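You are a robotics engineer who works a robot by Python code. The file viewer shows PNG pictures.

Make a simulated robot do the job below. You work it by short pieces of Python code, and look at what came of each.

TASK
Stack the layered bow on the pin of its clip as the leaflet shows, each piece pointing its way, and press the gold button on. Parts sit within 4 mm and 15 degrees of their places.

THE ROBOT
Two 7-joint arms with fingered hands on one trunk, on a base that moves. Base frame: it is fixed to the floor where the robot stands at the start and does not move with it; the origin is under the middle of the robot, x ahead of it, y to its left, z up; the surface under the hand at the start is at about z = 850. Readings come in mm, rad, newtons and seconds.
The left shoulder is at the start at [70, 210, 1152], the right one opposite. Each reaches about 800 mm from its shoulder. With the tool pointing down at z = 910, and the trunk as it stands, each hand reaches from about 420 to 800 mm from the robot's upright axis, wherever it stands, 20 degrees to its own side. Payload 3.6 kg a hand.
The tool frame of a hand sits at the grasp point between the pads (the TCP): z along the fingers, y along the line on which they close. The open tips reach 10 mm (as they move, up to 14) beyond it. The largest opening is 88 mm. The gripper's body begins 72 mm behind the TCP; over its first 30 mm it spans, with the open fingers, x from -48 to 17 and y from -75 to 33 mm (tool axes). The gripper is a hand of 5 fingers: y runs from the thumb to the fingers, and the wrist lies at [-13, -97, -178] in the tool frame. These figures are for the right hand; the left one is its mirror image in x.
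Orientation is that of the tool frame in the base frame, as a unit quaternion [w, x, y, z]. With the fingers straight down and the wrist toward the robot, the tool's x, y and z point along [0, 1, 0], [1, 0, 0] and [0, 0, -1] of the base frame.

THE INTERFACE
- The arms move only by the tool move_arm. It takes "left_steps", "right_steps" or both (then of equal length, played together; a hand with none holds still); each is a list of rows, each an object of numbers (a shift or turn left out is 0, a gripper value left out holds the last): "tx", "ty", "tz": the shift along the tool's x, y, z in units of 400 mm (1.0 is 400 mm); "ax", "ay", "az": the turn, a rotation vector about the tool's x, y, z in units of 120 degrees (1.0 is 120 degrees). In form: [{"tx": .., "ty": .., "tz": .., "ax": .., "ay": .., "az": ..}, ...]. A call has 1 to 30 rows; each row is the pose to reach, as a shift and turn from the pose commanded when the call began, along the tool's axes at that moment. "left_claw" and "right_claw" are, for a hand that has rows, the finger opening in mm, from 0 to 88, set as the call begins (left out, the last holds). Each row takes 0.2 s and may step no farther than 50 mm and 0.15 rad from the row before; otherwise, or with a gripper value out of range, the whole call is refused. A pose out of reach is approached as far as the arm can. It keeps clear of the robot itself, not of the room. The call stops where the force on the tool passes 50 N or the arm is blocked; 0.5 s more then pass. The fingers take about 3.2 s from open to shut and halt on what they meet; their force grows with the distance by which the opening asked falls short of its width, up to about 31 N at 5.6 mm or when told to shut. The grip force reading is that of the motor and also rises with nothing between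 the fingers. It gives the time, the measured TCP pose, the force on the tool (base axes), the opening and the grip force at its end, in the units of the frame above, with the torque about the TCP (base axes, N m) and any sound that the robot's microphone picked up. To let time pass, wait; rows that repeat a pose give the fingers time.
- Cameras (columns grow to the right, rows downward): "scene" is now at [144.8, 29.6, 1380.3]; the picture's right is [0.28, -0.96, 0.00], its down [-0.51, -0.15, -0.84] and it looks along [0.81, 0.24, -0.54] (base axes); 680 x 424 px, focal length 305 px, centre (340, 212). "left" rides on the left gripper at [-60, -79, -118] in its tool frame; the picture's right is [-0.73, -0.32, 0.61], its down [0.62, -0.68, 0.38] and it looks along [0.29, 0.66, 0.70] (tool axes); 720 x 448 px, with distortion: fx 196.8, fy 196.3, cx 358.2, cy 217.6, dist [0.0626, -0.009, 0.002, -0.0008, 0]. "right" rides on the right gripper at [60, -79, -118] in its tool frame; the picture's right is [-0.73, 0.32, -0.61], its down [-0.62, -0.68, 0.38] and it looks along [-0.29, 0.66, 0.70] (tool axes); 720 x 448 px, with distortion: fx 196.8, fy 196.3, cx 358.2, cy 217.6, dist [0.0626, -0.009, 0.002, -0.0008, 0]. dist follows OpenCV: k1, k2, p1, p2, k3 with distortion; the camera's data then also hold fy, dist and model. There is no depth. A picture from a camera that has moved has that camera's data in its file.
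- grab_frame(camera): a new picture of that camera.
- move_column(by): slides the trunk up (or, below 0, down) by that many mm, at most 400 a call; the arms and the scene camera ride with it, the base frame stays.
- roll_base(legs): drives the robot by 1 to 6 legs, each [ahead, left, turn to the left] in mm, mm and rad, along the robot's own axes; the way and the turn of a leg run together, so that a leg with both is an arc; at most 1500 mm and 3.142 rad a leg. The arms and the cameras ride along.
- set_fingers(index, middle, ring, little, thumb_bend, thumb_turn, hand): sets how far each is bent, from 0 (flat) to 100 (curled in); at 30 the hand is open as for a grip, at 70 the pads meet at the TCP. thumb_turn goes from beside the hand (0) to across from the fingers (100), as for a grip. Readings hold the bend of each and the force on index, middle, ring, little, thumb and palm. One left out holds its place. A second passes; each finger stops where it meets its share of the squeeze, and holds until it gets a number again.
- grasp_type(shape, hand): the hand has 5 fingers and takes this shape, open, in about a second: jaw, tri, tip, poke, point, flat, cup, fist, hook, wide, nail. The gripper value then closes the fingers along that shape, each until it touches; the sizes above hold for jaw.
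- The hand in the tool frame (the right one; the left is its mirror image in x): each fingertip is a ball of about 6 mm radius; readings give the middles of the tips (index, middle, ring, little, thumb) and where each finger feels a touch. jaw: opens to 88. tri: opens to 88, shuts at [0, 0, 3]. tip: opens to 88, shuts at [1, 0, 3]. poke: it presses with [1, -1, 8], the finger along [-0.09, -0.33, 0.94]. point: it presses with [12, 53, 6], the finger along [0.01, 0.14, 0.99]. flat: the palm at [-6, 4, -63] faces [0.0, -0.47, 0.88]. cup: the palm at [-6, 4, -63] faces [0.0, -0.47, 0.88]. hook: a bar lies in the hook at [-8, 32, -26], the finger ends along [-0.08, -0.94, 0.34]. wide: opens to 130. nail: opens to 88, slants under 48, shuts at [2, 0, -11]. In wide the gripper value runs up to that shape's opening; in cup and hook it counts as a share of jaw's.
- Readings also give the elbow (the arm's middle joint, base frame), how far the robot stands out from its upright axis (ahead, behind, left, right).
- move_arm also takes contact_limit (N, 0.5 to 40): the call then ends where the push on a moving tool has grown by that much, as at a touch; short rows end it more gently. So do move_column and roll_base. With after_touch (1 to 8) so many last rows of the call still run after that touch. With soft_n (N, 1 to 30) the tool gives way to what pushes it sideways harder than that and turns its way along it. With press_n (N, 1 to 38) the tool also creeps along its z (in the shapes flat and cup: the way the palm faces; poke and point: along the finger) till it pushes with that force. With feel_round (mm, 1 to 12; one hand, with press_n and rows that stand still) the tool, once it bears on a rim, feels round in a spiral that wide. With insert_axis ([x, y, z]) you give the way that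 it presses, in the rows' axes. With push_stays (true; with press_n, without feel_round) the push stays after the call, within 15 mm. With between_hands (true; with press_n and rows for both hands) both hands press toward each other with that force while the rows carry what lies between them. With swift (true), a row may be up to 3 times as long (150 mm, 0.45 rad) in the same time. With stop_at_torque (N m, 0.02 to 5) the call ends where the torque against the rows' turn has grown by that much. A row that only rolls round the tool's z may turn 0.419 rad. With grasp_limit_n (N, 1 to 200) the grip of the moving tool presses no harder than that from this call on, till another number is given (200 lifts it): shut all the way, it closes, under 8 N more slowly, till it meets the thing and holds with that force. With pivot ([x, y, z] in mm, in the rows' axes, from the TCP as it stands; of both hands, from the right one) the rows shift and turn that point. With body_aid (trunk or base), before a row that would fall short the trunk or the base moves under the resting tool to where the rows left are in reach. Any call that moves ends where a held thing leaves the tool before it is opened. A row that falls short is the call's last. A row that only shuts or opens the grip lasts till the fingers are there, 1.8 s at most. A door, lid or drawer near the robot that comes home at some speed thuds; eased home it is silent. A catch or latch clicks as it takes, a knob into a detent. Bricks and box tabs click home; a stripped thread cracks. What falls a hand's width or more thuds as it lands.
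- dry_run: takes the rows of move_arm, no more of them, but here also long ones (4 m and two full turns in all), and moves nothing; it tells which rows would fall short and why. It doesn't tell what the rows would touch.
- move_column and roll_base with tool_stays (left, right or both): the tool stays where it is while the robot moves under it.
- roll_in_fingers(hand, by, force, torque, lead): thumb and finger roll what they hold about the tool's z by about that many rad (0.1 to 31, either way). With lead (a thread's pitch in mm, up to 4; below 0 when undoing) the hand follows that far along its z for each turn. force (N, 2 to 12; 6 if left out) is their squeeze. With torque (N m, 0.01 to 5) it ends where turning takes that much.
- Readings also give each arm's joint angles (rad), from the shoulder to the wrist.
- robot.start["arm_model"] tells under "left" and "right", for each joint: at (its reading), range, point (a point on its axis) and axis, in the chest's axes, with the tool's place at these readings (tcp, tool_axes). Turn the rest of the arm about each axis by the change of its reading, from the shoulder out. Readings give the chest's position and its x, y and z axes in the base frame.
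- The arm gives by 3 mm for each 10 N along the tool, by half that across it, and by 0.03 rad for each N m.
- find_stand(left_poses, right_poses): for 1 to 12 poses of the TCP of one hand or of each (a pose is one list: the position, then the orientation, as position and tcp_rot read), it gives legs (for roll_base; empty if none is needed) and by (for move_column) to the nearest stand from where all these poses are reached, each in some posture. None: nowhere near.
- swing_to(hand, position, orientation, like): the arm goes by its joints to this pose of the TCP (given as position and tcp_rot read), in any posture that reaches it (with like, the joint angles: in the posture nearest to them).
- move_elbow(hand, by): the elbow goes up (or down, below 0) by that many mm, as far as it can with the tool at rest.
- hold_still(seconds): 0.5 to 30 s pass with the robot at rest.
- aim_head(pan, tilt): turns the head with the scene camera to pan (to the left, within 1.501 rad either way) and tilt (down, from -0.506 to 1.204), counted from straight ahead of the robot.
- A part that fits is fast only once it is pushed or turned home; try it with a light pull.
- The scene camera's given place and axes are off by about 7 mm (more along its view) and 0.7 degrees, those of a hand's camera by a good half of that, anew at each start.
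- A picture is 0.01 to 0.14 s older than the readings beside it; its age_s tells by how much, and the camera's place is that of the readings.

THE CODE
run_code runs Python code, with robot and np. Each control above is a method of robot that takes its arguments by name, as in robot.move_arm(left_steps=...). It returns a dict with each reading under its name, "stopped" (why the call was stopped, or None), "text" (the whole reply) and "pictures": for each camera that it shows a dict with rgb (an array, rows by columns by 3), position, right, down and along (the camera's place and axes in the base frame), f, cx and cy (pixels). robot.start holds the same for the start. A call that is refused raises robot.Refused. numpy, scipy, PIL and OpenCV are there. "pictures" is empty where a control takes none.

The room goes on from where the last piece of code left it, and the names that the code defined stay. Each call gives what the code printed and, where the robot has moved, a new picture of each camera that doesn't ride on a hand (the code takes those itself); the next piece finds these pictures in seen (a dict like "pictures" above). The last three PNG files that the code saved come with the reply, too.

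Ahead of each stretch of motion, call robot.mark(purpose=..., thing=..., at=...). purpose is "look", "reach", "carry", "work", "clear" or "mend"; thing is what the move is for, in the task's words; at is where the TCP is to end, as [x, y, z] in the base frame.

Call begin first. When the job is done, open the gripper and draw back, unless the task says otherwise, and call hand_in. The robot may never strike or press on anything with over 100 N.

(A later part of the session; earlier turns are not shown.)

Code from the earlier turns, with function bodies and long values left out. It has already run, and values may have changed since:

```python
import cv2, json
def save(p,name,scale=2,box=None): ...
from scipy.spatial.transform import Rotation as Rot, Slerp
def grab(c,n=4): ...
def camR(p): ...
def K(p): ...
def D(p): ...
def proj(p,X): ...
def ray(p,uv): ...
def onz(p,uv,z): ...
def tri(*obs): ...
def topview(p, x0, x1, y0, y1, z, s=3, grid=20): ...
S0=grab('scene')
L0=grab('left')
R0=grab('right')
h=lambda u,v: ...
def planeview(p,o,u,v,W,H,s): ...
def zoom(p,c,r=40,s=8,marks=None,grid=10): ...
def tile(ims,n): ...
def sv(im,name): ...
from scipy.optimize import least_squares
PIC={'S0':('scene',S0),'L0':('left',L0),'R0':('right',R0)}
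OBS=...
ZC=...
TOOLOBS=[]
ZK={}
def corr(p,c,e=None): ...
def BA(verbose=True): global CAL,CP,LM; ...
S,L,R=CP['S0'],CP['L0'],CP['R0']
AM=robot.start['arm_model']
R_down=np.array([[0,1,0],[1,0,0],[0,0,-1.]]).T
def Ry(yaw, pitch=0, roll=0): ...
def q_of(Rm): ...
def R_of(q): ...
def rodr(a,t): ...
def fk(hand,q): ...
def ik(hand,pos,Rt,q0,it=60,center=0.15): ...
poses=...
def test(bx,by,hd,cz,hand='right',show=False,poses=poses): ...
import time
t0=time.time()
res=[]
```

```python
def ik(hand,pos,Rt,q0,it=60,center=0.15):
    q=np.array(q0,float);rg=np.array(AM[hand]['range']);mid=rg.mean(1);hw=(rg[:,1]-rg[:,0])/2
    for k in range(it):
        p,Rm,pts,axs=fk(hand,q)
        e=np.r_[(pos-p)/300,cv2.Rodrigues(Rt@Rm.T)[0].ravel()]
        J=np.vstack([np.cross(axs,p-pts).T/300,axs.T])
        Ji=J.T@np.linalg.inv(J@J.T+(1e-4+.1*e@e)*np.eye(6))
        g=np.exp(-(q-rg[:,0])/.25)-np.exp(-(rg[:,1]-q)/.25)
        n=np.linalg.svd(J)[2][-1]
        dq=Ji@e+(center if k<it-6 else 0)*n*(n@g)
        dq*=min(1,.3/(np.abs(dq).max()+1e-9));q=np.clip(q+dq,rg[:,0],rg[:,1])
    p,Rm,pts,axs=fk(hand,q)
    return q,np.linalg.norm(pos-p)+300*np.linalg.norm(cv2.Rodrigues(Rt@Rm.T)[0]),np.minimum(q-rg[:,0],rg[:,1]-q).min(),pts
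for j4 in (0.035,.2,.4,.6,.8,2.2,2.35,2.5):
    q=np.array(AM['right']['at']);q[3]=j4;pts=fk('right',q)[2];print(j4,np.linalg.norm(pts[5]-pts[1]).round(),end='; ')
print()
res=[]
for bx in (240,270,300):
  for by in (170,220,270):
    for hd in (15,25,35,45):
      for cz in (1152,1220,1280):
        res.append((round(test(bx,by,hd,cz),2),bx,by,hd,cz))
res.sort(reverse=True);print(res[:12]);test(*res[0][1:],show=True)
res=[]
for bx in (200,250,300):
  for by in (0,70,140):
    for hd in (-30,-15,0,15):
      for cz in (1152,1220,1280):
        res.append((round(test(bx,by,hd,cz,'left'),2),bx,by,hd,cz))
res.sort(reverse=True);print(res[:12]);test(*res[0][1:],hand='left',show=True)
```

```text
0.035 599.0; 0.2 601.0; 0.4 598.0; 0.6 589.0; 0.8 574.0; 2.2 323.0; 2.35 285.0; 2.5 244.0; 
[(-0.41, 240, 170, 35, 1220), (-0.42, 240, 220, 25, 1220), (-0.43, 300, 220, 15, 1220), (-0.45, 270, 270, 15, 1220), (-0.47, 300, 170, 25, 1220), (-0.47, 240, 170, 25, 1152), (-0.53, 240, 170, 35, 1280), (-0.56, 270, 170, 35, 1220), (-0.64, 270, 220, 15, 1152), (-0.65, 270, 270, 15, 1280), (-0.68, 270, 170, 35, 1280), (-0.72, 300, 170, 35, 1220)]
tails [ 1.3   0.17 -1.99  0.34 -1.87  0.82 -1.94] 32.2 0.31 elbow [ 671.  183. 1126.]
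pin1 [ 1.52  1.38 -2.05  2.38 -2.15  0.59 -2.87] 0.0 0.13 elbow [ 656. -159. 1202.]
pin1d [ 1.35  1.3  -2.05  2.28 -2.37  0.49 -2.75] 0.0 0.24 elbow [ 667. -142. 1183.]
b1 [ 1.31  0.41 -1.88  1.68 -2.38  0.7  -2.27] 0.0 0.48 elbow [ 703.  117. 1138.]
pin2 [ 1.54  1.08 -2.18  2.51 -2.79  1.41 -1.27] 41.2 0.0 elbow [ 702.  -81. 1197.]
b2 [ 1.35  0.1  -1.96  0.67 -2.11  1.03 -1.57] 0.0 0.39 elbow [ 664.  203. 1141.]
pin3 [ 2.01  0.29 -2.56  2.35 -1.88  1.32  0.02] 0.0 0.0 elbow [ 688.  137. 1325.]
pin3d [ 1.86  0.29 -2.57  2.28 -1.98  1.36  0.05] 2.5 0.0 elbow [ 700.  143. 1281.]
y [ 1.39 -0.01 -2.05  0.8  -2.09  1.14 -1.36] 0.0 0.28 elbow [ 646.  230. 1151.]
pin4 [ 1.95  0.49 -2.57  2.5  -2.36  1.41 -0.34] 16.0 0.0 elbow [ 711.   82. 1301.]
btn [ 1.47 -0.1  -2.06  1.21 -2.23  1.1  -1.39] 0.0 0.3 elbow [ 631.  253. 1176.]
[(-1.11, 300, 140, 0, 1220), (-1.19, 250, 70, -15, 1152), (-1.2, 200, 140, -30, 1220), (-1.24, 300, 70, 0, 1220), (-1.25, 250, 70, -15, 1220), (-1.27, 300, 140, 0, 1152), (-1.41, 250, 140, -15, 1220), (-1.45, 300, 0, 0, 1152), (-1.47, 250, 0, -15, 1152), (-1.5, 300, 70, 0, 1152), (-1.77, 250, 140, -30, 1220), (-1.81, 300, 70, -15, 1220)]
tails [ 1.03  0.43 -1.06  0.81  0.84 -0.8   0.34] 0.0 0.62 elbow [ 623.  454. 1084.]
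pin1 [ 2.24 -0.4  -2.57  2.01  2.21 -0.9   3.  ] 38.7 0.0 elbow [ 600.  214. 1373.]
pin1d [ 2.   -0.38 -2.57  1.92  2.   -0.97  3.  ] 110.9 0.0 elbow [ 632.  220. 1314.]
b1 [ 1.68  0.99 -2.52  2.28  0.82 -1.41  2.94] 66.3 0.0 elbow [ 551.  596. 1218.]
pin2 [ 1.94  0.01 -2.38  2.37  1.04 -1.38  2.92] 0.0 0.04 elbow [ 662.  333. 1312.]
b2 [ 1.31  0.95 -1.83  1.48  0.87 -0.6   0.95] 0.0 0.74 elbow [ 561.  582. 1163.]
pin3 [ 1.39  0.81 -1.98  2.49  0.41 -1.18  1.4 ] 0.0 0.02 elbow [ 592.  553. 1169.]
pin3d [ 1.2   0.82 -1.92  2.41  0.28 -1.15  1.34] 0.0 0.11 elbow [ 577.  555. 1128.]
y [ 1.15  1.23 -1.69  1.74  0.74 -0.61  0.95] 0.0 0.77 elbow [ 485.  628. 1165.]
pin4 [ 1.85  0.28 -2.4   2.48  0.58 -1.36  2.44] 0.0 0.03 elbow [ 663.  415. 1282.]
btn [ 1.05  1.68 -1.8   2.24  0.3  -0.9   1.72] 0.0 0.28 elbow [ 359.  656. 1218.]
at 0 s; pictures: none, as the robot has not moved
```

```python
posesB=poses[1:]
res=[]
for bx in (140,170,200,230):
  for by in (160,200,240):
    for hd in (15,25,35,45):
      for cz in (1152,1220,1280):
        res.append((round(test(bx,by,hd,cz,poses=posesB),2),bx,by,hd,cz))
res.sort(reverse=True);print(res[:16]);test(*res[0][1:],show=True,poses=posesB)
print(robot.find_stand(right_poses=[list(map(float,p))+q_of(Ry(y)) for n,p,y in posesB])['text'])
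print(robot.find_stand(right_poses=[list(map(float,p))+q_of(Ry(y)) for n,p,y in posesB if n!='b2'])['text'])
print(robot.find_stand(right_poses=[list(map(float,p))+q_of(Ry(y)) for n,p,y in poses[:1]])['text'])
```

```text
[(-0.1, 230, 160, 35, 1220), (-0.39, 200, 160, 35, 1152), (-0.49, 230, 200, 25, 1152), (-0.6, 200, 160, 45, 1220), (-0.61, 230, 200, 35, 1220), (-0.61, 200, 160, 45, 1280), (-0.62, 200, 200, 25, 1280), (-0.77, 230, 200, 35, 1280), (-0.79, 200, 200, 35, 1220), (-0.8, 230, 240, 25, 1220), (-0.85, 230, 160, 35, 1152), (-0.87, 230, 160, 45, 1220), (-0.88, 230, 160, 45, 1280), (-0.93, 200, 200, 35, 1152), (-0.94, 170, 160, 45, 1152), (-0.95, 200, 200, 45, 1280)]
pin1 [ 1.58  1.33 -2.1   2.34 -2.12  0.58 -2.87] 0.0 0.13 elbow [ 655. -157. 1206.]
pin1d [ 1.4   1.25 -2.09  2.24 -2.33  0.47 -2.75] 0.0 0.25 elbow [ 665. -141. 1186.]
b1 [ 1.34  0.38 -1.89  1.62 -2.33  0.67 -2.3 ] 0.0 0.53 elbow [ 692.  116. 1143.]
pin2 [ 1.56  1.05 -2.18  2.51 -2.75  1.38 -1.27] 10.4 0.0 elbow [ 696.  -82. 1202.]
b2 [ 1.29 -0.01 -1.89  0.42 -2.09  0.98 -1.72] 0.0 0.39 elbow [ 630.  218. 1128.]
pin3 [ 2.01  0.29 -2.55  2.31 -1.86  1.32 -0.04] 0.0 0.01 elbow [ 679.  126. 1324.]
pin3d [ 1.86  0.29 -2.56  2.23 -1.96  1.35  0.  ] 0.0 0.01 elbow [ 689.  133. 1282.]
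y [ 1.34 -0.07 -1.99  0.64 -2.09  1.11 -1.47] 0.0 0.3 elbow [ 621.  233. 1140.]
pin4 [ 1.95  0.5  -2.56  2.46 -2.34  1.4  -0.38] 0.0 0.0 elbow [ 701.   70. 1301.]
btn [ 1.44 -0.11 -2.03  1.13 -2.22  1.08 -1.46] 0.0 0.29 elbow [ 616.  246. 1168.]
legs: [[150.0, 375.0, 0.0], [0.0, 0.0, 0.524]]
by: -200.0
legs: [[150.0, 375.0, 0.0], [0.0, 0.0, 0.524]]
by: -200.0
legs: [[450.0, 300.0, 0.0]]
by: -100.0
at 0 s; pictures: scene
```

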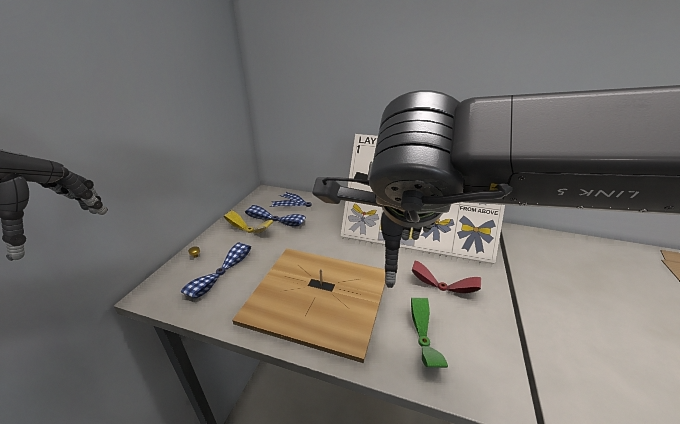

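```python
import itertools
def rodrB(a,t):
    a=np.array(a,float);a/=np.linalg.norm(a);Kk=np.array([[0,-a[2],a[1]],[a[2],0,-a[0]],[-a[1],a[0],0]])
    return np.eye(3)+np.sin(t)[:,None,None]*Kk+(1-np.cos(t))[:,None,None]*(Kk@Kk)
def fkB(hand,q):
    m=AM[hand];N=len(q);Rm=np.tile(np.eye(3),(N,1,1));t=np.zeros((N,3));pts=[];axs=[]
    for i in range(7):
        p=np.array(m['point'][i]);pts.append(Rm@p+t);axs.append(Rm@np.array(m['axis'][i]))
        Ri=rodrB(m['axis'][i],q[:,i]-m['at'][i]);t=np.einsum('nij,nj->ni',Rm,p-Ri@p)+t;Rm=Rm@Ri
    return Rm@np.array(m['tcp'])+t,Rm@np.array(m['tool_axes']).T,np.stack(pts,1),np.stack(axs,1)
def ikB(hand,pos,Rt,q0,it=50):
    q=q0.copy();rg=np.array(AM[hand]['range'])
    for k in range(it):
        p,Rm,pts,axs=fkB(hand,q)
        e=np.c_[(pos-p)/300,Rot.from_matrix(Rt@Rm.transpose(0,2,1)).as_rotvec()]
        J=np.concatenate([np.cross(axs,p[:,None]-pts)/300,axs],2).transpose(0,2,1);JT=J.transpose(0,2,1)
        Ji=JT@np.linalg.inv(J@JT+(1e-5+.05*(e*e).sum(1))[:,None,None]*np.eye(6))
        g=np.exp(-(q-rg[:,0])/.2)-np.exp(-(rg[:,1]-q)/.2)
        dq=np.einsum('nij,nj->ni',Ji,e)+(.3 if k<it-6 else 0)*np.einsum('nij,nj->ni',np.eye(7)-Ji@J,g)
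        dq*=np.minimum(1,.3/(np.abs(dq).max(1)+1e-9))[:,None];q=np.clip(q+dq,rg[:,0],rg[:,1])
    err=np.linalg.norm(e,axis=1)*300;mg=np.minimum(q-rg[:,0],rg[:,1]-q).min(1)
    return q,np.where(err<1,mg,-err/100),pts
seeds=np.array([AM['right']['at'],[.5,1.2,-1,2.,-2.5,.8,-1],[.3,1.,-.6,2.,0,-.9,1.5],[1.,.6,-1.2,1.8,1.0,-.9,1.5]])
def scan(stands,poses,seeds=seeds):
    Pp=[];Rr=[];Q=[]
    for bx,by,hd,cz in stands:
        Rz=Rot.from_euler('z',hd,degrees=True).as_matrix();c=np.array([bx,by,cz])
        for n,p,y in poses:
            a=Rz.T@(np.array(p)-c);b=Rz.T@RY.setdefault(y,Ry(y))
            for s in seeds: Pp.append(a);Rr.append(b);Q.append(s)
    q,sc,pts=ikB('right',np.array(Pp),np.array(Rr),np.array(Q))
    sh=(len(stands),len(poses),len(seeds));return q.reshape(*sh,7),sc.reshape(sh)
RY={}
ps=[p for p in poses if n not in('x',) and p[0] not in('pin1d','pin3d')]
stands=list(itertools.product((100,160,220,280),(140,200,260,320),(10,25,40),(1000,1152,1270,1390)))
t0=time.time();Q,SC=scan(stands,ps);print(time.time()-t0)
print([p[0] for p in ps])
for fam,sl in (('all',slice(0,4)),('cur',slice(0,2))):
    B=SC[:,:,sl].max(2);print(fam)
    for nm,idx in (('no tails',[1,2,3,4,5,6,7,8]),('no tails,b2',[1,2,3,5,6,7,8]),('tails',[0])):
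        print(' ',nm)
        for i in np.argsort(-B[:,idx].min(1))[:5]: print('   ',stands[i],B[i].round(2))
    B2=B.reshape(-1,4,len(ps));M=B2.max(1);print('  free trunk')
    for i in np.argsort(-M.min(1))[:4]: print('   ',stands[4*i][:3],M[i].round(2),B2[i].argmax(0))
```

```text
Traceback (most recent call last):
  File "code11", line 35, in <module>
    ps=[p for p in poses if n not in('x',) and p[0] not in('pin1d','pin3d')]
                            ^
NameError: name 'n' is not defined
at 0 s; pictures: none, as the robot has not moved
```

```python
ps=[p for p in poses if p[0] not in('pin1d','pin3d')]
stands=list(itertools.product((100,160,220,280),(140,200,260,320),(10,25,40),(1000,1152,1270,1390)))
t0=time.time();Q,SC=scan(stands,ps);print(time.time()-t0)
print([p[0] for p in ps])
for fam,sl in (('all',slice(0,4)),('cur',slice(0,2))):
    B=SC[:,:,sl].max(2);print(fam)
    for nm,idx in (('no tails',[1,2,3,4,5,6,7,8]),('no tails,b2',[1,2,3,5,6,7,8]),('tails',[0])):
        print(' ',nm)
        for i in np.argsort(-B[:,idx].min(1))[:5]: print('   ',stands[i],B[i].round(2))
    B2=B.reshape(-1,4,len(ps));M=B2.max(1);print('  free trunk')
    for i in np.argsort(-M.min(1))[:4]: print('   ',stands[4*i][:3],M[i].round(2),B2[i].argmax(0))
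```

```text
3.4126973152160645
['tails', 'pin1', 'b1', 'pin2', 'b2', 'pin3', 'y', 'pin4', 'btn']
all
  no tails
    (280, 320, 40, 1390) [0.52 0.46 0.78 0.28 0.43 0.2  0.32 0.2  0.25]
    (280, 320, 25, 1390) [-0.35  0.51  0.88  0.32  0.54  0.19  0.37  0.23  0.3 ]
    (100, 260, 40, 1000) [-0.5   0.39  0.47  0.17  0.31  0.14  0.25  0.14  0.36]
    (220, 320, 40, 1390) [-0.37  0.6   0.91  0.37  0.62  0.13  0.4   0.19  0.3 ]
    (280, 260, 40, 1390) [-0.13  0.42  0.82  0.27  0.46  0.13  0.4   0.27  0.25]
  no tails,b2
    (280, 320, 40, 1390) [0.52 0.46 0.78 0.28 0.43 0.2  0.32 0.2  0.25]
    (280, 320, 25, 1390) [-0.35  0.51  0.88  0.32  0.54  0.19  0.37  0.23  0.3 ]
    (220, 320, 25, 1390) [-0.75  0.68  0.87  0.43 -0.25  0.16  0.32  0.19  0.41]
    (100, 260, 40, 1000) [-0.5   0.39  0.47  0.17  0.31  0.14  0.25  0.14  0.36]
    (220, 320, 40, 1390) [-0.37  0.6   0.91  0.37  0.62  0.13  0.4   0.19  0.3 ]
  tails
    (220, 320, 40, 1270) [ 0.68  0.27  0.5  -0.05  0.45 -0.93  0.3  -0.36  0.26]
    (280, 320, 25, 1270) [ 0.63  0.16  0.55 -0.43  0.39 -0.1   0.27 -0.31  0.24]
    (280, 200, 40, 1270) [ 0.57  0.05  0.57 -0.36  0.36 -0.38  0.26 -0.26  0.27]
    (280, 260, 40, 1270) [ 0.56  0.05  0.51 -0.83  0.34 -0.27  0.23 -0.76  0.23]
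    (220, 320, 25, 1152) [ 0.56  0.17  0.45 -0.83  0.38 -0.77  0.29 -0.7   0.34]
  free trunk
    (280, 320, 40) [0.52 0.46 0.78 0.28 0.43 0.2  0.32 0.2  0.31] [3 3 3 3 3 3 3 3 0]
    (280, 320, 25) [0.63 0.51 0.88 0.32 0.54 0.19 0.37 0.23 0.39] [2 3 3 3 3 3 3 3 0]
    (280, 320, 10) [0.43 0.63 0.67 0.41 0.37 0.19 0.28 0.22 0.23] [1 3 2 3 2 3 0 3 0]
    (220, 320, 25) [0.56 0.68 0.87 0.43 0.52 0.16 0.37 0.19 0.41] [1 3 3 3 2 3 2 3 3]
cur
  no tails
    (100, 320, 40, 1152) [-0.55  0.19  0.11  0.15  0.51  0.12  0.38  0.07  0.38]
    (280, 140, 25, 1000) [-0.17  0.12  0.51 -0.05  0.16  0.14  0.05  0.1  -0.06]
    (100, 320, 40, 1270) [-0.9   0.38  0.34  0.13 -0.13 -0.15  0.55  0.06  0.34]
    (100, 320, 40, 1000) [-0.41 -0.16 -0.1   0.19  0.32  0.16  0.24  0.11  0.33]
    (220, 140, 40, 1270) [-0.58  0.27  0.46 -0.1  -0.22  0.   -0.1  -0.11  0.32]
  no tails,b2
    (100, 320, 40, 1152) [-0.55  0.19  0.11  0.15  0.51  0.12  0.38  0.07  0.38]
    (280, 140, 25, 1000) [-0.17  0.12  0.51 -0.05  0.16  0.14  0.05  0.1  -0.06]
    (220, 140, 40, 1270) [-0.58  0.27  0.46 -0.1  -0.22  0.   -0.1  -0.11  0.32]
    (100, 320, 40, 1270) [-0.9   0.38  0.34  0.13 -0.13 -0.15  0.55  0.06  0.34]
    (100, 320, 40, 1000) [-0.41 -0.16 -0.1   0.19  0.32  0.16  0.24  0.11  0.33]
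  tails
    (220, 320, 40, 1270) [ 0.68  0.27  0.25 -0.21  0.45 -0.93  0.3  -0.97  0.26]
    (280, 320, 25, 1270) [ 0.63 -0.06  0.21 -1.19  0.39 -1.    0.27 -0.75  0.24]
    (280, 200, 40, 1270) [ 0.57  0.05  0.18 -1.02  0.36 -0.38  0.26 -0.99  0.27]
    (280, 260, 40, 1270) [ 0.56  0.05  0.12 -1.88  0.34 -1.12  0.23 -0.91  0.23]
    (220, 320, 25, 1152) [ 0.56 -2.    0.45 -0.83  0.38 -0.78  0.29 -0.71  0.34]
  free trunk
    (220, 140, 40) [-0.07  0.27  0.63 -0.1   0.33  0.03  0.25  0.01  0.32] [0 2 1 2 1 3 1 0 1]
    (160, 260, 40) [ 0.25  0.4   0.5  -0.16  0.59  0.03  0.43  0.01  0.4 ] [0 2 1 0 2 0 2 2 2]
    (280, 140, 25) [-0.17  0.27  0.51  0.06  0.16  0.2   0.05  0.1  -0.06] [0 2 0 2 0 1 0 0 0]
    (220, 260, 25) [ 0.34  0.23  0.58 -0.19  0.4   0.03  0.38 -0.18  0.38] [0 3 1 2 2 0 2 2 0]
at 0 s; pictures: none, as the robot has not moved
```

```python
i=stands.index((280,320,40,1390))
for j,p in enumerate(ps): print(p[0],[(Q[i,j,k].round(1).tolist(),SC[i,j,k].round(2)) for k in range(4) if SC[i,j,k]>0])
rng=np.random.default_rng(0);rg=np.array(AM['right']['range'])
seeds2=np.vstack([seeds,rg[:,0]+(rg[:,1]-rg[:,0])*(.15+.7*rng.random((10,7)))])
stands=list(itertools.product((60,120,180,240),(200,270),(40,55,70,85),(1152,1270,1390)))
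Q,SC=scan(stands,ps,seeds2);B=SC.max(2)
for nm,idx in (('all',list(range(9))),('no tails',[1,2,3,4,5,6,7,8])):
    print(' ',nm)
    o=np.argsort(-B[:,idx].min(1))
    for i in o[:6]: print('   ',stands[i],B[i].round(2))
    i=o[0]
    for j,p in enumerate(ps): print(p[0],{(tuple((Q[i,j,k]*2).round()/2),SC[i,j,k].round(1)) for k in range(len(seeds2)) if SC[i,j,k]>0.1})
def state():
    return robot.grab_frame(camera='scene')
r=robot.dry_run(right_steps=[{'ty':.3},{'ty':1.5}]);print({k:v for k,v in r.items() if k!='pictures'})
print(state().keys())
```

```text
n2 [([-0.5, 1.3, -0.9, 2.2, -0.6, -1.0, 2.0], 0.28), ([0.1, 1.4, -1.5, 2.2, -0.6, -1.1, 2.1], 0.28)]
b2 [([1.1, 0.5, -2.1, 1.1, -2.6, 0.9, -1.0], 0.31), ([1.1, 0.5, -2.1, 1.1, -2.6, 0.9, -1.0], 0.31), ([0.5, 0.5, -0.8, 1.1, 0.0, -1.0, 1.5], 0.37), ([0.8, 0.6, -1.5, 1.1, 0.3, -1.0, 1.8], 0.43)]
pin3 [([-0.8, -0.1, 0.1, 2.2, -0.6, -1.2, 1.2], 0.2)]
y [([1.1, 0.4, -2.2, 1.2, -2.5, 1.0, -0.8], 0.32), ([1.1, 0.4, -2.2, 1.2, -2.5, 1.0, -0.8], 0.32), ([0.3, 0.3, -0.7, 1.2, -0.2, -1.2, 1.4], 0.21), ([0.9, 0.5, -1.7, 1.2, 0.4, -1.2, 2.1], 0.25)]
pin4 [([-0.8, 0.8, -0.3, 2.3, -0.4, -1.2, 1.7], 0.2), ([-0.4, 1.2, -0.9, 2.3, -0.4, -1.4, 2.2], 0.02)]
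btn [([1.2, 0.2, -2.3, 1.5, -2.7, 1.1, -0.8], 0.12), ([1.2, 0.2, -2.3, 1.5, -2.7, 1.1, -0.8], 0.12), ([0.1, 0.2, -0.8, 1.5, -0.4, -1.2, 1.1], 0.25), ([0.7, 0.4, -1.7, 1.5, 0.1, -1.3, 1.8], 0.16)]
  all
    (240, 270, 70, 1390) [0.67 0.55 0.7  0.12 0.54 0.17 0.32 0.08 0.36]
    (240, 200, 70, 1390) [0.34 0.46 0.81 0.17 0.51 0.07 0.42 0.19 0.34]
    (240, 200, 85, 1390) [0.58 0.37 0.72 0.04 0.62 0.1  0.39 0.06 0.37]
    (180, 270, 85, 1270) [0.87 0.21 0.37 0.07 0.73 0.01 0.48 0.06 0.22]
    (240, 270, 85, 1390) [0.72 0.25 0.65 0.01 0.61 0.06 0.41 0.01 0.39]
    (240, 270, 55, 1390) [-0.01  0.49  0.81  0.3   0.5   0.15  0.36  0.17  0.35]
tails {((0.5, 1.0, -1.5, 0.5, 1.0, -0.5, 1.5), 0.7), ((0.0, 1.0, -0.5, 0.5, 0.5, -0.5, 1.5), 0.7), ((0.5, 1.0, -1.0, 0.5, -2.5, 0.5, -1.5), 0.4), ((0.5, 0.5, 2.0, 0.5, -1.0, -0.5, -0.0), 0.7), ((1.0, 0.5, 2.0, 0.5, -1.0, -0.5, -0.0), 0.6), ((0.5, 1.0, -1.5, 0.5, -2.5, 0.5, -1.5), 0.5), ((0.5, 1.0, -2.0, 0.5, -2.0, 0.5, -1.5), 0.6)}
pin1 {((0.0, 1.5, -2.0, 2.0, 1.5, 1.0, -0.5), 0.6), ((-1.0, -0.0, 1.0, 2.0, 1.5, -1.0, -1.5), 0.2), ((0.0, 1.5, -2.0, 2.0, -1.5, -1.0, 2.5), 0.5), ((2.5, 1.5, 2.0, 2.0, 1.5, 1.0, -0.5), 0.5), ((-1.0, -0.0, 1.0, 2.0, -2.0, 1.0, 1.5), 0.2), ((-0.5, 1.5, -1.5, 2.0, -1.5, -1.0, 2.5), 0.5)}
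b1 {((-0.5, 0.5, 0.0, 2.0, 0.5, -0.5, -0.5), 0.6), ((0.0, 1.0, -1.5, 2.0, -0.5, -0.5, 1.5), 0.7), ((-0.5, 0.0, 0.5, 2.0, -2.5, 1.0, 2.5), 0.3), ((-0.0, 1.0, -1.0, 2.0, -0.0, -0.5, 1.5), 0.7), ((1.0, 1.0, -2.0, 2.0, 2.5, 0.5, -1.0), 0.2), ((0.5, 1.0, -1.5, 2.0, -0.5, -0.5, 1.5), 0.7)}
pin2 {((-0.5, 1.5, -1.0, 2.0, -0.5, -1.5, 2.5), 0.1), ((-1.0, -0.5, 0.5, 2.0, 0.5, -0.5, -0.0), 0.1)}
b2 {((0.5, 1.0, -1.5, 1.0, 0.5, -1.0, 2.0), 0.5), ((0.0, 1.0, -0.5, 1.0, 0.5, -1.0, 2.0), 0.4), ((1.0, 1.0, -2.0, 1.0, -2.5, 1.0, -1.0), 0.3), ((0.0, 1.0, -1.0, 1.0, 0.5, -1.0, 2.0), 0.5), ((1.0, -0.0, 2.0, 1.0, -0.5, -0.5, -0.5), 0.3), ((0.5, 1.0, -1.5, 1.0, -2.5, 1.0, -1.0), 0.2), ((0.0, 0.0, 1.0, 1.0, 2.5, 1.0, -2.5), 0.2), ((1.0, -0.0, 2.0, 1.0, -0.5, -0.5, -0.5), 0.4), ((1.0, 0.0, 2.0, 1.0, -0.5, -0.5, -1.0), 0.4), ((1.0, 1.0, -2.0, 1.0, -2.5, 1.0, -1.0), 0.2)}
pin3 {((-1.0, -0.0, 0.5, 2.5, -0.5, -1.0, 1.5), 0.2), ((-1.0, -0.0, 0.5, 2.5, 2.5, 1.0, -1.5), 0.1)}
y {((0.5, 1.0, -1.5, 1.5, 0.5, -1.0, 2.5), 0.3), ((1.0, -0.5, 2.0, 1.5, -0.5, -0.5, -0.5), 0.1), ((0.0, 1.0, -0.5, 1.5, 0.0, -1.0, 2.0), 0.2), ((1.0, 1.0, -2.0, 1.5, -2.5, 1.0, -0.5), 0.2), ((1.0, -0.0, 2.0, 1.5, -0.5, -0.5, -1.0), 0.2), ((1.0, 1.0, -2.0, 1.5, -2.5, 1.0, -0.5), 0.3), ((0.0, -0.0, 0.5, 1.5, 2.5, 1.0, -2.5), 0.3), ((1.0, -0.0, 2.5, 1.5, -0.5, -0.0, -1.0), 0.2), ((0.0, 1.0, -1.0, 1.5, 0.0, -1.0, 2.0), 0.2)}
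pin4 set()
btn {((-0.0, 0.0, 0.0, 1.5, -0.5, -1.0, 1.0), 0.4), ((-0.0, 0.5, -0.5, 1.5, -0.0, -1.0, 1.5), 0.2), ((-0.0, -0.0, 0.0, 1.5, -0.5, -1.0, 0.5), 0.3), ((-0.0, 0.0, 0.0, 1.5, 2.5, 1.0, -2.5), 0.1), ((-0.0, -0.0, 0.0, 1.5, 2.5, 1.0, -2.5), 0.2), ((0.5, 1.0, -1.5, 1.5, 0.0, -1.0, 2.0), 0.2)}
  no tails
    (60, 270, 70, 1270) [-0.76  0.55  0.79  0.41  0.52  0.31  0.63  0.3   0.49]
    (60, 200, 85, 1270) [-0.84  0.42  0.62  0.41  0.29  0.32  0.69  0.31  0.56]
    (120, 270, 85, 1390) [-0.75  0.26  0.83  0.22  0.46  0.32  0.78  0.23  0.54]
    (60, 270, 85, 1270) [-0.8   0.21  0.61  0.43  0.67  0.35  0.76  0.38  0.63]
    (60, 270, 85, 1152) [-0.38  0.25  0.45  0.29  0.82  0.18  0.67  0.21  0.47]
    (120, 270, 85, 1270) [-0.24  0.26  0.55  0.27  0.88  0.17  0.61  0.21  0.42]
tails set()
pin1 {((0.5, 2.0, -2.0, 1.5, 0.5, 0.5, 0.5), 0.5), ((-1.0, 0.5, 1.0, 1.5, 1.5, -1.5, -1.0), 0.2), ((0.5, 2.0, -2.0, 1.5, 0.5, 0.5, 0.5), 0.6), ((1.0, 2.0, -2.0, 1.5, -0.5, 0.5, 1.5), 0.4), ((0.5, 2.0, -2.0, 1.5, -2.5, -0.5, -2.5), 0.4), ((-1.0, 0.5, 1.0, 1.5, -1.5, 1.0, 2.0), 0.2), ((2.5, 1.0, 2.0, 1.5, 1.5, 1.0, 0.0), 0.4)}
b1 {((1.5, 0.0, 2.5, 1.5, -1.0, -1.5, -2.5), 0.2), ((0.5, 1.5, -1.5, 1.5, 1.0, -0.0, 0.5), 0.8), ((-0.0, 1.5, -0.5, 1.5, -2.0, 0.0, -3.0), 0.2), ((-0.5, 1.0, 0.0, 1.5, 1.0, -0.5, -0.5), 0.7), ((0.5, 1.5, -1.0, 1.5, -2.0, 0.0, -3.0), 0.2), ((1.0, 1.5, -2.0, 1.5, 1.0, -0.0, 0.5), 0.7), ((1.0, 1.5, -2.0, 1.5, -2.0, 0.0, -2.5), 0.4), ((-0.0, 1.5, -0.5, 1.5, 1.0, -0.0, 0.5), 0.8), ((0.5, 1.5, -1.5, 1.5, -2.0, 0.0, -2.5), 0.3), ((1.0, 1.5, -1.5, 1.5, -2.0, 0.0, -2.5), 0.3), ((-0.5, 0.5, 0.5, 1.5, -2.0, 1.0, 2.5), 0.3)}
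pin2 {((1.0, 2.0, -2.0, 2.0, -0.5, -0.5, 2.0), 0.4), ((1.0, 2.0, -2.0, 2.0, -0.5, -0.5, 2.5), 0.4), ((0.0, 2.0, -1.5, 2.0, 2.5, 0.5, -0.0), 0.4), ((-0.5, 2.0, -1.0, 2.0, -1.0, -1.0, -3.0), 0.2), ((-1.0, 0.0, 1.0, 2.0, 1.0, -1.0, 0.0), 0.3), ((2.0, 1.0, 2.0, 2.0, -1.0, -1.0, -2.5), 0.3), ((1.5, 2.5, -2.0, 2.0, -2.5, 0.5, -2.0), 0.1)}
b2 {((1.0, 0.5, 2.0, 0.5, -1.5, -0.5, 0.0), 0.5), ((1.0, 1.0, -1.5, 0.5, -2.0, 0.5, -2.0), 0.5), ((1.0, 1.0, -1.0, 0.5, -2.0, 0.5, -2.0), 0.5), ((1.0, 1.0, -2.0, 0.5, -2.0, 0.5, -2.0), 0.5), ((0.5, 1.0, -0.5, 0.5, 0.5, -1.0, 1.0), 0.5), ((0.5, 1.0, -1.0, 0.5, -2.5, 0.5, -2.0), 0.5), ((1.0, 0.5, 1.5, 0.5, -1.5, -0.5, 0.0), 0.5), ((1.0, 1.0, -1.5, 0.5, 1.0, -0.5, 1.0), 0.5)}
pin3 {((0.0, 2.0, -1.5, 2.0, -2.5, 1.0, -0.5), 0.3), ((0.5, 2.0, -1.5, 2.0, 0.5, -1.0, 2.5), 0.3), ((-1.0, 2.5, -1.0, 2.0, 0.5, -0.5, -2.5), 0.3), ((1.5, 0.5, 2.0, 2.0, -0.5, -1.0, -1.0), 0.3), ((1.5, 0.5, 2.0, 2.0, -0.5, -0.5, -1.5), 0.3), ((1.5, 0.0, 2.0, 2.0, -0.5, -1.0, -1.0), 0.3), ((0.5, 2.0, -1.5, 2.0, -2.5, 1.0, -0.5), 0.3)}
y {((0.5, 1.0, -1.0, 1.0, -2.5, 1.0, -1.5), 0.4), ((1.0, 1.0, -1.5, 1.0, 1.0, -1.0, 1.5), 0.5), ((1.0, 1.0, -1.5, 1.0, -2.5, 1.0, -1.5), 0.5), ((1.0, 1.0, -2.0, 1.0, -2.0, 1.0, -1.5), 0.6), ((1.0, 0.0, 2.0, 1.0, -1.0, -0.5, -0.0), 0.5), ((0.5, 1.0, -0.5, 1.0, 0.5, -1.0, 1.5), 0.4), ((1.0, 0.0, 2.0, 1.0, -1.0, -0.5, -0.0), 0.6), ((0.5, 0.0, 1.0, 1.0, 2.5, 1.0, -3.0), 0.2)}
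pin4 {((0.5, 2.0, -2.0, 2.0, 0.0, -1.0, 2.5), 0.3), ((1.5, 0.5, 2.0, 2.0, -0.5, -1.0, -2.0), 0.2), ((-1.0, 2.0, -1.0, 2.0, -0.5, -1.0, -2.5), 0.3), ((2.0, 1.0, 2.0, 2.0, -0.5, -1.0, -2.5), 0.3), ((2.0, 0.5, 2.5, 2.0, -0.5, -1.0, -2.0), 0.3)}
btn {((1.0, 1.0, -2.0, 1.5, -2.5, 1.0, -1.5), 0.2), ((0.5, 1.0, -1.0, 1.5, -2.5, 1.0, -1.5), 0.2), ((1.5, -0.0, 2.5, 1.5, -0.5, -0.5, -1.5), 0.2), ((1.5, -0.0, 2.0, 1.5, -0.5, -0.5, -1.5), 0.2), ((1.0, 1.5, -1.5, 1.5, -2.5, 1.0, -1.5), 0.2), ((1.0, 1.5, -1.5, 1.5, 0.5, -1.0, 1.5), 0.5), ((0.5, -0.0, 0.5, 1.5, -0.0, -1.0, -0.0), 0.2), ((0.5, 1.0, -1.0, 1.5, 0.5, -1.0, 1.5), 0.4)}
{'stopped': None, 'text': 'right hand would fall short: row 2 (row 2: the arm is stretched; short by 372.0 mm and 0.0 rad; no clear posture reaches the last pose from here; it does with the base 450.0 mm ahead and 0.0 to the left; with body_aid the robot looks for a place from which the rows are in reach)\nright fingertips at the last pose, as now bent (base frame): [[1120.0, 44.0, 1121.0], [1121.0, 30.0, 1120.0], [1121.0, 16.0, 1123.0], [1119.0, 3.0, 1139.0], [1021.0, 39.0, 1122.0]]', 'right hand would fall short': 'row 2 (row 2: the arm is stretched; short by 372.0 mm and 0.0 rad; no clear posture reaches the last pose from here; it does with the base 450.0 mm ahead and 0.0 to the left; with body_aid the robot looks for a place from which the rows are in reach)', 'right fingertips at the last pose, as now bent (base frame)': [[1120.0, 44.0, 1121.0], [1121.0, 30.0, 1120.0], [1121.0, 16.0, 1123.0], [1119.0, 3.0, 1139.0], [1021.0, 39.0, 1122.0]]}
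dict_keys(['stopped', 'text', 'taken', 'pictures'])
at 0 s; pictures: scene
```

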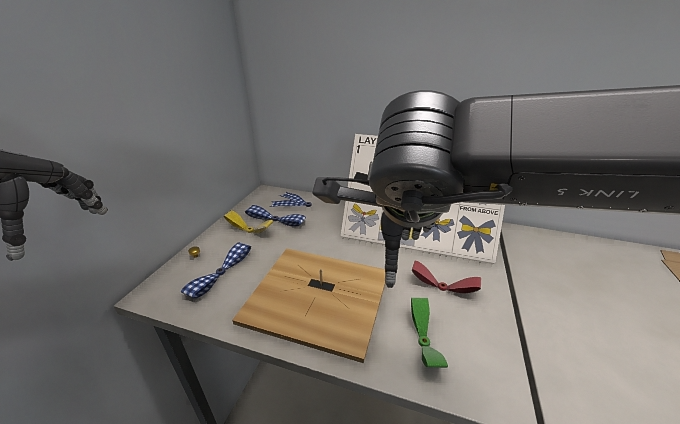

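```python
ST=dict(robot.start)
def row(p0,R0_,p,Rm):
    d=R0_.T@(np.array(p,float)-p0)/400;a=Rot.from_matrix(R0_.T@Rm).as_rotvec()/np.radians(120)
    return dict(zip(['tx','ty','tz','ax','ay','az'],map(float,np.r_[d,a])))
def emu(seq):
    # seq: (name,stand,pos,yaw), as seen from the present stand
    p0=np.array(ST['right_position']);R0_=R_of(ST['right_tcp_rot']);rows=[]
    c0=np.array(ST['chest position']);Rc=Rot.from_euler('z',ST['robot x, y, heading'][2]).as_matrix()
    for n,(bx,by,hd,cz),p,y in seq:
        Rz=Rc@Rot.from_euler('z',hd,degrees=True).as_matrix().T
        rows.append(row(p0,R0_,Rz@(np.array(p)-[bx,by,cz])+c0,Rz@Ry(y)))
    r=robot.dry_run(right_steps=rows);return r['text'].split('\nright fingertips')[0]
def seqf(A,B):
    return [('t',A,[1000,378,845],-3),('p1',B,[640,210,925],88),('p1d',B,[640,210,855],88),('b1',B,[626,473,845],81),('p2',B,[640,210,925],28),('b2',B,[888,449,845],-2),('p3',B,[640,210,925],-32),('y',B,[811,495,845],-2),('p4',B,[640,210,925],-2)]
t0=time.time()
for A,B in [((200,300,45,1152),(90,300,45,1152)),((180,270,70,1200),(60,270,70,1200)),((300,120,35,1152),(230,120,35,1152))]:
    print(A,B,emu(seqf(A,B)),time.time()-t0)
```

```text
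(200, 300, 45, 1152) (90, 300, 45, 1152) right hand would fall short: row 2, 3, 4, 6, 7, 8 (row 2: joint 7 at its end (1 is at the shoulder); short by 128.0 mm and 0.663 rad; another posture of the arm reaches the last pose; with body_aid the robot looks for a place from which the rows are in reach) 0.4308176040649414
(180, 270, 70, 1200) (60, 270, 70, 1200) right hand would fall short: row 2, 3, 4 (row 2: joint 7 at its end (1 is at the shoulder); short by 145.0 mm and 0.75 rad; another posture of the arm reaches the last pose; with body_aid the robot looks for a place from which the rows are in reach) 0.9080708026885986
(300, 120, 35, 1152) (230, 120, 35, 1152) right hand would fall short: row 5, 6 (row 5: joint 4 at its end (1 is at the shoulder); short by 16.0 mm and 0.052 rad; another posture of the arm reaches the last pose; with body_aid the robot looks for a place from which the rows are in reach) 1.450615406036377
at 0 s; pictures: scene
```

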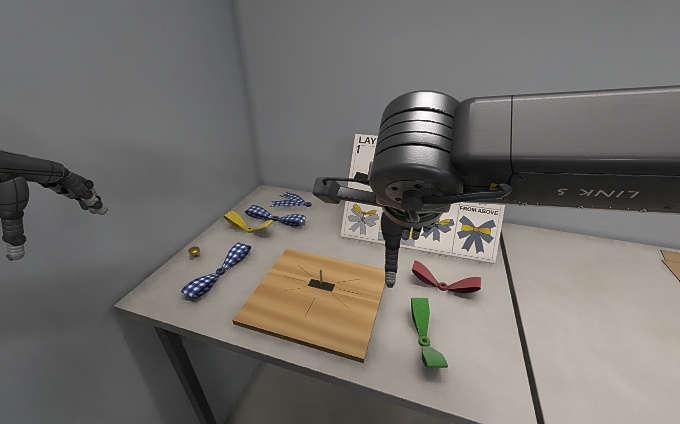

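```python
seeds3=np.array([[.5,1.5,-1.5,1.8,.5,-.9,1.8],[.8,1.,-1.5,1.2,1.,-.8,1.]])
ps=[('tails',[1000,378,840],-3),('pin1',[640,210,920],88),('pin1d',[640,210,855],88),('b1',[626,473,840],81),('pin2',[640,210,920],28),('b2',[888,449,840],-2),('pin3',[640,210,920],-32),('y',[811,495,840],-2),('pin4',[640,210,920],-2),('btn',[645,565,860],45),('pin5',[640,210,940],45)]
stands=list(itertools.product((60,90,120,150),(230,260,290),(35,45,55,65),(1152,1210,1270)))
Q,SC=scan(stands,ps,seeds3);B=SC.max(2)
o=np.argsort(-B[:,1:].min(1))
for i in o[:14]: print('   ',stands[i],B[i].round(2))
i=o[0]
for j,p in enumerate(ps): print(p[0],Q[i,j].round(2).tolist())
for q in ([0,.1,0,.3,0,0,0],[-.2,.15,0,.5,1.57,0,0],[-.3,.2,0,.8,1.57,-.6,0]):
    p,Rm,pts,axs=fk('left',q);print(p.round(),Rm.T.round(2).tolist(),pts[[3,5]].round().tolist())
```

```text
(60, 290, 65, 1270) [-0.9   0.57  0.76  0.82  0.4   0.42  0.3   0.54  0.3   0.66  0.33]
    (90, 290, 65, 1270) [-0.68  0.52  0.64  0.71  0.31  0.68  0.21  0.47  0.2   0.59  0.29]
    (60, 290, 55, 1210) [-0.83  0.5   0.68  0.76  0.29  0.48  0.23  0.41  0.2   0.52  0.36]
    (60, 290, 65, 1210) [-0.72  0.39  0.58  0.67  0.26  0.61  0.19  0.42  0.19  0.56  0.19]
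    (90, 260, 65, 1270) [-0.74  0.54  0.68  0.75  0.27  0.67  0.2   0.46  0.19  0.57  0.32]
    (60, 260, 65, 1210) [-0.71  0.39  0.58  0.72  0.27  0.6   0.2   0.41  0.17  0.54  0.24]
    (60, 230, 65, 1210) [-0.81  0.42  0.59  0.77  0.24  0.45  0.21  0.41  0.16  0.53  0.29]
    (90, 230, 65, 1270) [-0.79  0.55  0.74  0.81  0.25  0.51  0.15  0.46  0.18  0.56  0.29]
    (90, 290, 55, 1270) [-0.81  0.62  0.79  0.8   0.29  0.54  0.14  0.45  0.21  0.56  0.34]
    (60, 290, 55, 1152) [-0.66  0.43  0.52  0.65  0.23  0.47  0.16  0.34  0.13  0.44  0.25]
    (60, 260, 55, 1152) [-0.72  0.48  0.57  0.71  0.2   0.48  0.18  0.34  0.13  0.44  0.28]
    (120, 290, 65, 1270) [-0.33  0.47  0.5   0.61  0.22  0.61  0.12  0.4   0.12  0.51  0.27]
    (90, 230, 55, 1210) [-0.71  0.49  0.6   0.77  0.15  0.49  0.17  0.37  0.1   0.47  0.2 ]
    (60, 230, 65, 1152) [-0.63  0.28  0.44  0.66  0.18  0.47  0.15  0.32  0.1   0.43  0.12]
tails [[0.86, 0.88, -1.53, 0.04, 1.81, -0.49, 0.45], [0.86, 0.89, -1.58, 0.05, 1.86, -0.49, 0.46]]
pin1 [[1.02, 2.1, -2.01, 1.73, -0.15, 0.56, 1.17], [0.23, 2.0, -1.63, 1.73, 0.7, 0.67, 0.52]]
pin1d [[1.29, 1.97, -2.33, 1.58, -0.05, 0.52, 1.01], [0.39, 1.81, -1.79, 1.58, 0.73, 0.64, 0.46]]
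b1 [[0.86, 1.46, -1.66, 1.69, 1.14, -0.15, 0.24], [0.81, 1.46, -1.61, 1.69, 1.15, -0.16, 0.23]]
pin2 [[0.77, 2.13, -1.94, 2.11, -0.4, -0.39, 2.33], [0.9, 2.16, -2.0, 2.11, -0.25, -0.37, 2.14]]
b2 [[0.9, 0.92, -1.27, 0.45, 1.01, -0.65, 1.04], [0.92, 0.92, -1.35, 0.45, 1.06, -0.64, 1.05]]
pin3 [[0.54, 1.96, -1.57, 2.21, 0.57, -1.08, 2.58], [0.57, 1.96, -1.59, 2.21, 0.57, -1.08, 2.57]]
y [[0.88, 1.07, -1.38, 1.04, 0.74, -0.89, 1.57], [0.94, 1.08, -1.48, 1.04, 0.77, -0.87, 1.59]]
pin4 [[0.64, 2.05, -1.78, 2.22, 0.12, -0.78, 2.4], [0.69, 2.06, -1.81, 2.22, 0.13, -0.79, 2.36]]
btn [[0.79, 1.22, -1.35, 1.67, 0.52, -0.76, 1.3], [0.87, 1.23, -1.45, 1.67, 0.52, -0.75, 1.33]]
pin5 [[0.96, 2.24, -1.98, 2.05, -0.48, -0.07, 2.09], [1.02, 2.25, -2.0, 2.05, 0.11, -0.06, 1.47]]
[ 188.  277. -790.] [[-0.0, 0.99, 0.1], [0.94, 0.03, -0.34], [-0.34, 0.1, -0.94]] [[98.0, 240.0, -304.0], [156.0, 269.0, -590.0]]
[ 167.  292. -776.] [[-0.95, 0.07, -0.29], [0.2, 0.87, -0.45], [0.22, -0.49, -0.84]] [[37.0, 255.0, -302.0], [96.0, 296.0, -586.0]]
[ 198.  199. -709.] [[-0.87, 0.14, -0.47], [0.48, 0.45, -0.76], [0.1, -0.88, -0.46]] [[7.0, 270.0, -295.0], [123.0, 315.0, -560.0]]
at 0 s; pictures: none, as the robot has not moved
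```

```python
def swingcheck(hand,q1,q0=None):
    q0=np.array(AM[hand]['at'] if q0 is None else q0);q1=np.array(q1);c=np.array(ST['chest position'])
    a=fk(hand,q0)[0];b=fk(hand,q1)[0]
    for t in np.linspace(0,1,9):
        p,Rm,pts,axs=fk(hand,q0+(q1-q0)*t);s=np.clip((p-a)@(b-a)/((b-a)@(b-a)),0,1)
        print(round(t,2),'tcp',(p+c).round(),'wr',(pts[5]+c).round(),'el',(pts[3]+c).round(),'dev',np.linalg.norm(p-a-s*(b-a)).round())
qL=[-.35,0.1,-.35,.8,1.2,-.5,.2]
swingcheck('left',qL)
for pos,yaw in (([400,-400,1000],-35),([430,-330,1020],-20),([380,-450,1000],-45)):
    q,err,mg,pts=ik('right',np.array(pos)-ST['chest position'],Ry(yaw),seeds3[1]);print(pos,yaw,q.round(2),err,mg)
    swingcheck('right',q)
```

```text
0.0 tcp [ 353.  443. 1170.] wr [ 256.  456. 1348.] el [ -19.  488. 1252.] dev 0.0
0.12 tcp [ 427.  444. 1117.] wr [ 329.  483. 1290.] el [  47.  512. 1214.] dev 88.0
0.25 tcp [ 485.  437. 1034.] wr [ 389.  500. 1201.] el [ 100.  517. 1156.] dev 173.0
0.38 tcp [515. 421. 924.] wr [ 425.  503. 1086.] el [ 132.  505. 1086.] dev 243.0
0.5 tcp [509. 391. 795.] wr [427. 486. 955.] el [ 140.  476. 1011.] dev 288.0
0.62 tcp [460. 342. 661.] wr [390. 446. 821.] el [125. 430. 944.] dev 293.0
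0.75 tcp [365. 270. 542.] wr [314. 382. 703.] el [ 90. 372. 891.] dev 248.0
0.88 tcp [233. 176. 457.] wr [206. 296. 618.] el [ 42. 305. 861.] dev 149.0
1.0 tcp [ 79.  60. 424.] wr [ 80. 190. 580.] el [ -8. 232. 856.] dev 0.0
[400, -400, 1000] -35 [ 0.7   1.72 -0.66  2.35  1.05 -1.37  1.37] 1.9895196601282805e-13 0.04641667112623615
0.0 tcp [ 471.   40. 1124.] wr [ 373.   27. 1302.] el [ 322. -260. 1323.] dev 0.0
0.12 tcp [ 414.   91. 1128.] wr [ 397.  -29. 1290.] el [ 335. -314. 1271.] dev 76.0
0.25 tcp [ 406.   99. 1198.] wr [ 414.  -91. 1270.] el [ 328. -365. 1219.] dev 114.0
0.38 tcp [ 458.   45. 1262.] wr [ 422. -154. 1244.] el [ 302. -412. 1172.] dev 139.0
0.5 tcp [ 530.  -56. 1270.] wr [ 416. -215. 1217.] el [ 261. -451. 1138.] dev 179.0
0.62 tcp [ 574. -172. 1216.] wr [ 398. -270. 1193.] el [ 210. -483. 1121.] dev 196.0
0.75 tcp [ 565. -276. 1131.] wr [ 371. -313. 1178.] el [ 156. -505. 1125.] dev 167.0
0.88 tcp [ 501. -352. 1050.] wr [ 341. -342. 1174.] el [ 107. -516. 1148.] dev 97.0
1.0 tcp [ 400. -400. 1000.] wr [ 313. -355. 1178.] el [  69. -516. 1188.] dev 0.0
[430, -330, 1020] -20 [ 1.75  1.48 -1.58  2.35  1.1  -1.41  1.23] 21.631270219127774 0.0
0.0 tcp [ 471.   40. 1124.] wr [ 373.   27. 1302.] el [ 322. -260. 1323.] dev 0.0
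0.12 tcp [ 422.   81. 1126.] wr [ 389.  -21. 1298.] el [ 321. -306. 1304.] dev 64.0
0.25 tcp [ 404.  103. 1183.] wr [ 399.  -69. 1290.] el [ 313. -349. 1282.] dev 109.0
0.38 tcp [ 436.   82. 1252.] wr [ 403. -117. 1278.] el [ 297. -389. 1259.] dev 139.0
0.5 tcp [ 499.   14. 1288.] wr [ 401. -162. 1263.] el [ 275. -425. 1235.] dev 168.0
0.62 tcp [ 555.  -85. 1265.] wr [ 393. -205. 1247.] el [ 246. -456. 1213.] dev 193.0
0.75 tcp [ 570. -187. 1193.] wr [ 379. -244. 1230.] el [ 211. -481. 1192.] dev 173.0
0.88 tcp [ 527. -270. 1100.] wr [ 359. -279. 1213.] el [ 171. -500. 1175.] dev 105.0
1.0 tcp [ 435. -323. 1022.] wr [ 335. -309. 1198.] el [ 128. -512. 1162.] dev 0.0
[380, -450, 1000] -45 [ 0.41  2.03 -0.56  2.31  1.12 -1.11  1.55] 1.530555893832145e-13 0.20409014642331424
0.0 tcp [ 471.   40. 1124.] wr [ 373.   27. 1302.] el [ 322. -260. 1323.] dev 0.0
0.12 tcp [ 423.   76. 1122.] wr [ 408.  -43. 1285.] el [ 335. -325. 1260.] dev 60.0
0.25 tcp [ 428.   68. 1178.] wr [ 431. -121. 1254.] el [ 320. -385. 1198.] dev 74.0
0.38 tcp [ 485.   -3. 1221.] wr [ 436. -200. 1216.] el [ 279. -437. 1148.] dev 106.0
0.5 tcp [ 547. -117. 1210.] wr [ 420. -273. 1180.] el [ 220. -478. 1122.] dev 156.0
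0.62 tcp [ 570. -240. 1152.] wr [ 389. -333. 1158.] el [ 155. -505. 1124.] dev 173.0
0.75 tcp [ 540. -344. 1081.] wr [ 352. -375. 1152.] el [  96. -517. 1154.] dev 146.0
0.88 tcp [ 471. -414. 1026.] wr [ 321. -394. 1162.] el [  57. -513. 1207.] dev 83.0
1.0 tcp [ 380. -450. 1000.] wr [ 303. -390. 1178.] el [  45. -492. 1273.] dev 0.0
at 0 s; pictures: none, as the robot has not moved
```

```python
for qL in ([-.9,0.15,0,1.5,1.6,-1.0,.2],[-.9,0.15,0,1.4,.8,-1.0,.2],[-.8,0.15,0,1.4,.2,-1.1,.2],[-1.,0.2,0,1.7,.2,-1.1,.2]):
    print(qL,fk('left',qL)[1].T.round(2).tolist());swingcheck('left',qL)
q,err,mg,pts=ik('right',np.array([390,-490,1000])-ST['chest position'],Ry(-55),[.9,1.7,-1.3,2.,1.2,-.9,1.3],center=0);print(q.round(2),err,mg);qR=q
swingcheck('right',q)
```

```text
[-0.9, 0.15, 0, 1.5, 1.6, -1.0, 0.2] [[-0.91, 0.01, -0.42], [0.42, -0.05, -0.91], [-0.03, -1.0, 0.04]]
0.0 tcp [ 353.  443. 1170.] wr [ 256.  456. 1348.] el [ -19.  488. 1252.] dev 0.0
0.12 tcp [ 404.  409. 1097.] wr [ 331.  456. 1280.] el [  50.  511. 1218.] dev 81.0
0.25 tcp [ 429.  368. 1009.] wr [ 382.  451. 1187.] el [  98.  518. 1158.] dev 146.0
0.38 tcp [426. 325. 914.] wr [ 401.  441. 1078.] el [ 116.  508. 1083.] dev 189.0
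0.5 tcp [393. 279. 822.] wr [384. 425. 963.] el [ 101.  482. 1009.] dev 205.0
0.62 tcp [334. 233. 739.] wr [329. 400. 853.] el [ 55. 441. 948.] dev 194.0
0.75 tcp [251. 185. 672.] wr [239. 366. 763.] el [-11. 388. 914.] dev 155.0
0.88 tcp [151. 135. 627.] wr [123. 321. 704.] el [-84. 326. 912.] dev 90.0
1.0 tcp [ 39.  82. 610.] wr [ -7. 265. 685.] el [-149.  257.  941.] dev 0.0
[-0.9, 0.15, 0, 1.4, 0.8, -1.0, 0.2] [[-0.69, 0.71, -0.16], [0.33, 0.1, -0.94], [-0.65, -0.7, -0.3]]
0.0 tcp [ 353.  443. 1170.] wr [ 256.  456. 1348.] el [ -19.  488. 1252.] dev 0.0
0.12 tcp [ 412.  432. 1097.] wr [ 331.  459. 1281.] el [  50.  511. 1218.] dev 90.0
0.25 tcp [ 445.  412. 1000.] wr [ 383.  459. 1188.] el [  98.  518. 1158.] dev 174.0
0.38 tcp [446. 387. 888.] wr [ 403.  452. 1076.] el [ 116.  508. 1083.] dev 240.0
0.5 tcp [407. 357. 771.] wr [385. 438. 956.] el [ 101.  482. 1009.] dev 278.0
0.62 tcp [327. 320. 662.] wr [326. 414. 842.] el [ 55. 441. 948.] dev 278.0
0.75 tcp [207. 274. 576.] wr [230. 379. 748.] el [-11. 388. 914.] dev 233.0
0.88 tcp [ 57. 217. 527.] wr [105. 331. 688.] el [-84. 326. 912.] dev 139.0
1.0 tcp [-108.  146.  529.] wr [-33. 269. 672.] el [-149.  257.  941.] dev 0.0
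[-0.8, 0.15, 0, 1.4, 0.2, -1.1, 0.2] [[-0.23, 0.97, 0.09], [0.39, 0.18, -0.9], [-0.89, -0.17, -0.42]]
0.0 tcp [ 353.  443. 1170.] wr [ 256.  456. 1348.] el [ -19.  488. 1252.] dev 0.0
0.12 tcp [ 414.  446. 1100.] wr [ 330.  459. 1284.] el [  49.  511. 1218.] dev 90.0
0.25 tcp [ 453.  442. 1006.] wr [ 382.  459. 1196.] el [  98.  518. 1159.] dev 176.0
0.38 tcp [461. 431. 894.] wr [ 406.  452. 1088.] el [ 119.  508. 1085.] dev 246.0
0.5 tcp [429. 414. 773.] wr [395. 437. 972.] el [ 108.  482. 1010.] dev 288.0
0.62 tcp [351. 390. 657.] wr [345. 414. 858.] el [ 68. 441. 948.] dev 291.0
0.75 tcp [230. 355. 562.] wr [260. 379. 761.] el [  7. 388. 909.] dev 246.0
0.88 tcp [ 73. 307. 505.] wr [146. 331. 693.] el [-62. 326. 899.] dev 148.0
1.0 tcp [-102.  243.  501.] wr [ 15. 269. 664.] el [-126.  257.  920.] dev 0.0
[-1.0, 0.2, 0, 1.7, 0.2, -1.1, 0.2] [[-0.17, 0.98, 0.06], [0.49, 0.13, -0.86], [-0.86, -0.12, -0.5]]
0.0 tcp [ 353.  443. 1170.] wr [ 256.  456. 1348.] el [ -19.  488. 1252.] dev 0.0
0.12 tcp [ 408.  436. 1089.] wr [ 331.  449. 1276.] el [  50.  511. 1220.] dev 92.0
0.25 tcp [438. 421. 989.] wr [ 378.  439. 1182.] el [  97.  518. 1161.] dev 176.0
0.38 tcp [434. 399. 878.] wr [ 392.  423. 1075.] el [ 112.  509. 1087.] dev 239.0
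0.5 tcp [394. 374. 767.] wr [371. 404. 966.] el [  94.  485. 1014.] dev 272.0
0.62 tcp [315. 348. 666.] wr [315. 379. 867.] el [ 44. 447. 957.] dev 269.0
0.75 tcp [200. 319. 589.] wr [228. 349. 788.] el [-25. 397. 927.] dev 222.0
0.88 tcp [ 57. 288. 547.] wr [119. 313. 738.] el [-100.  338.  930.] dev 132.0
1.0 tcp [-104.  251.  550.] wr [ -1. 271. 724.] el [-166.  272.  965.] dev 0.0
[ 0.91  1.78 -0.91  2.18  1.04 -1.41  1.47] 3.2177012480549445 0.0
0.0 tcp [ 471.   40. 1124.] wr [ 373.   27. 1302.] el [ 322. -260. 1323.] dev 0.0
0.12 tcp [ 429.   85. 1130.] wr [ 404.  -33. 1294.] el [ 331. -316. 1277.] dev 62.0
0.25 tcp [ 435.   88. 1198.] wr [ 427. -100. 1275.] el [ 322. -369. 1230.] dev 95.0
0.38 tcp [ 496.   26. 1259.] wr [ 438. -168. 1248.] el [ 296. -416. 1187.] dev 138.0
0.5 tcp [ 570.  -90. 1264.] wr [ 436. -235. 1220.] el [ 255. -456. 1155.] dev 200.0
0.62 tcp [ 609. -227. 1207.] wr [ 419. -297. 1194.] el [ 204. -487. 1137.] dev 223.0
0.75 tcp [ 586. -350. 1121.] wr [ 391. -350. 1177.] el [ 148. -508. 1138.] dev 190.0
0.88 tcp [ 506. -440. 1042.] wr [ 358. -391. 1172.] el [  94. -517. 1156.] dev 110.0
1.0 tcp [ 391. -489. 1000.] wr [ 324. -418. 1178.] el [  48. -515. 1191.] dev 0.0
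at 0 s; pictures: none, as the robot has not moved
```

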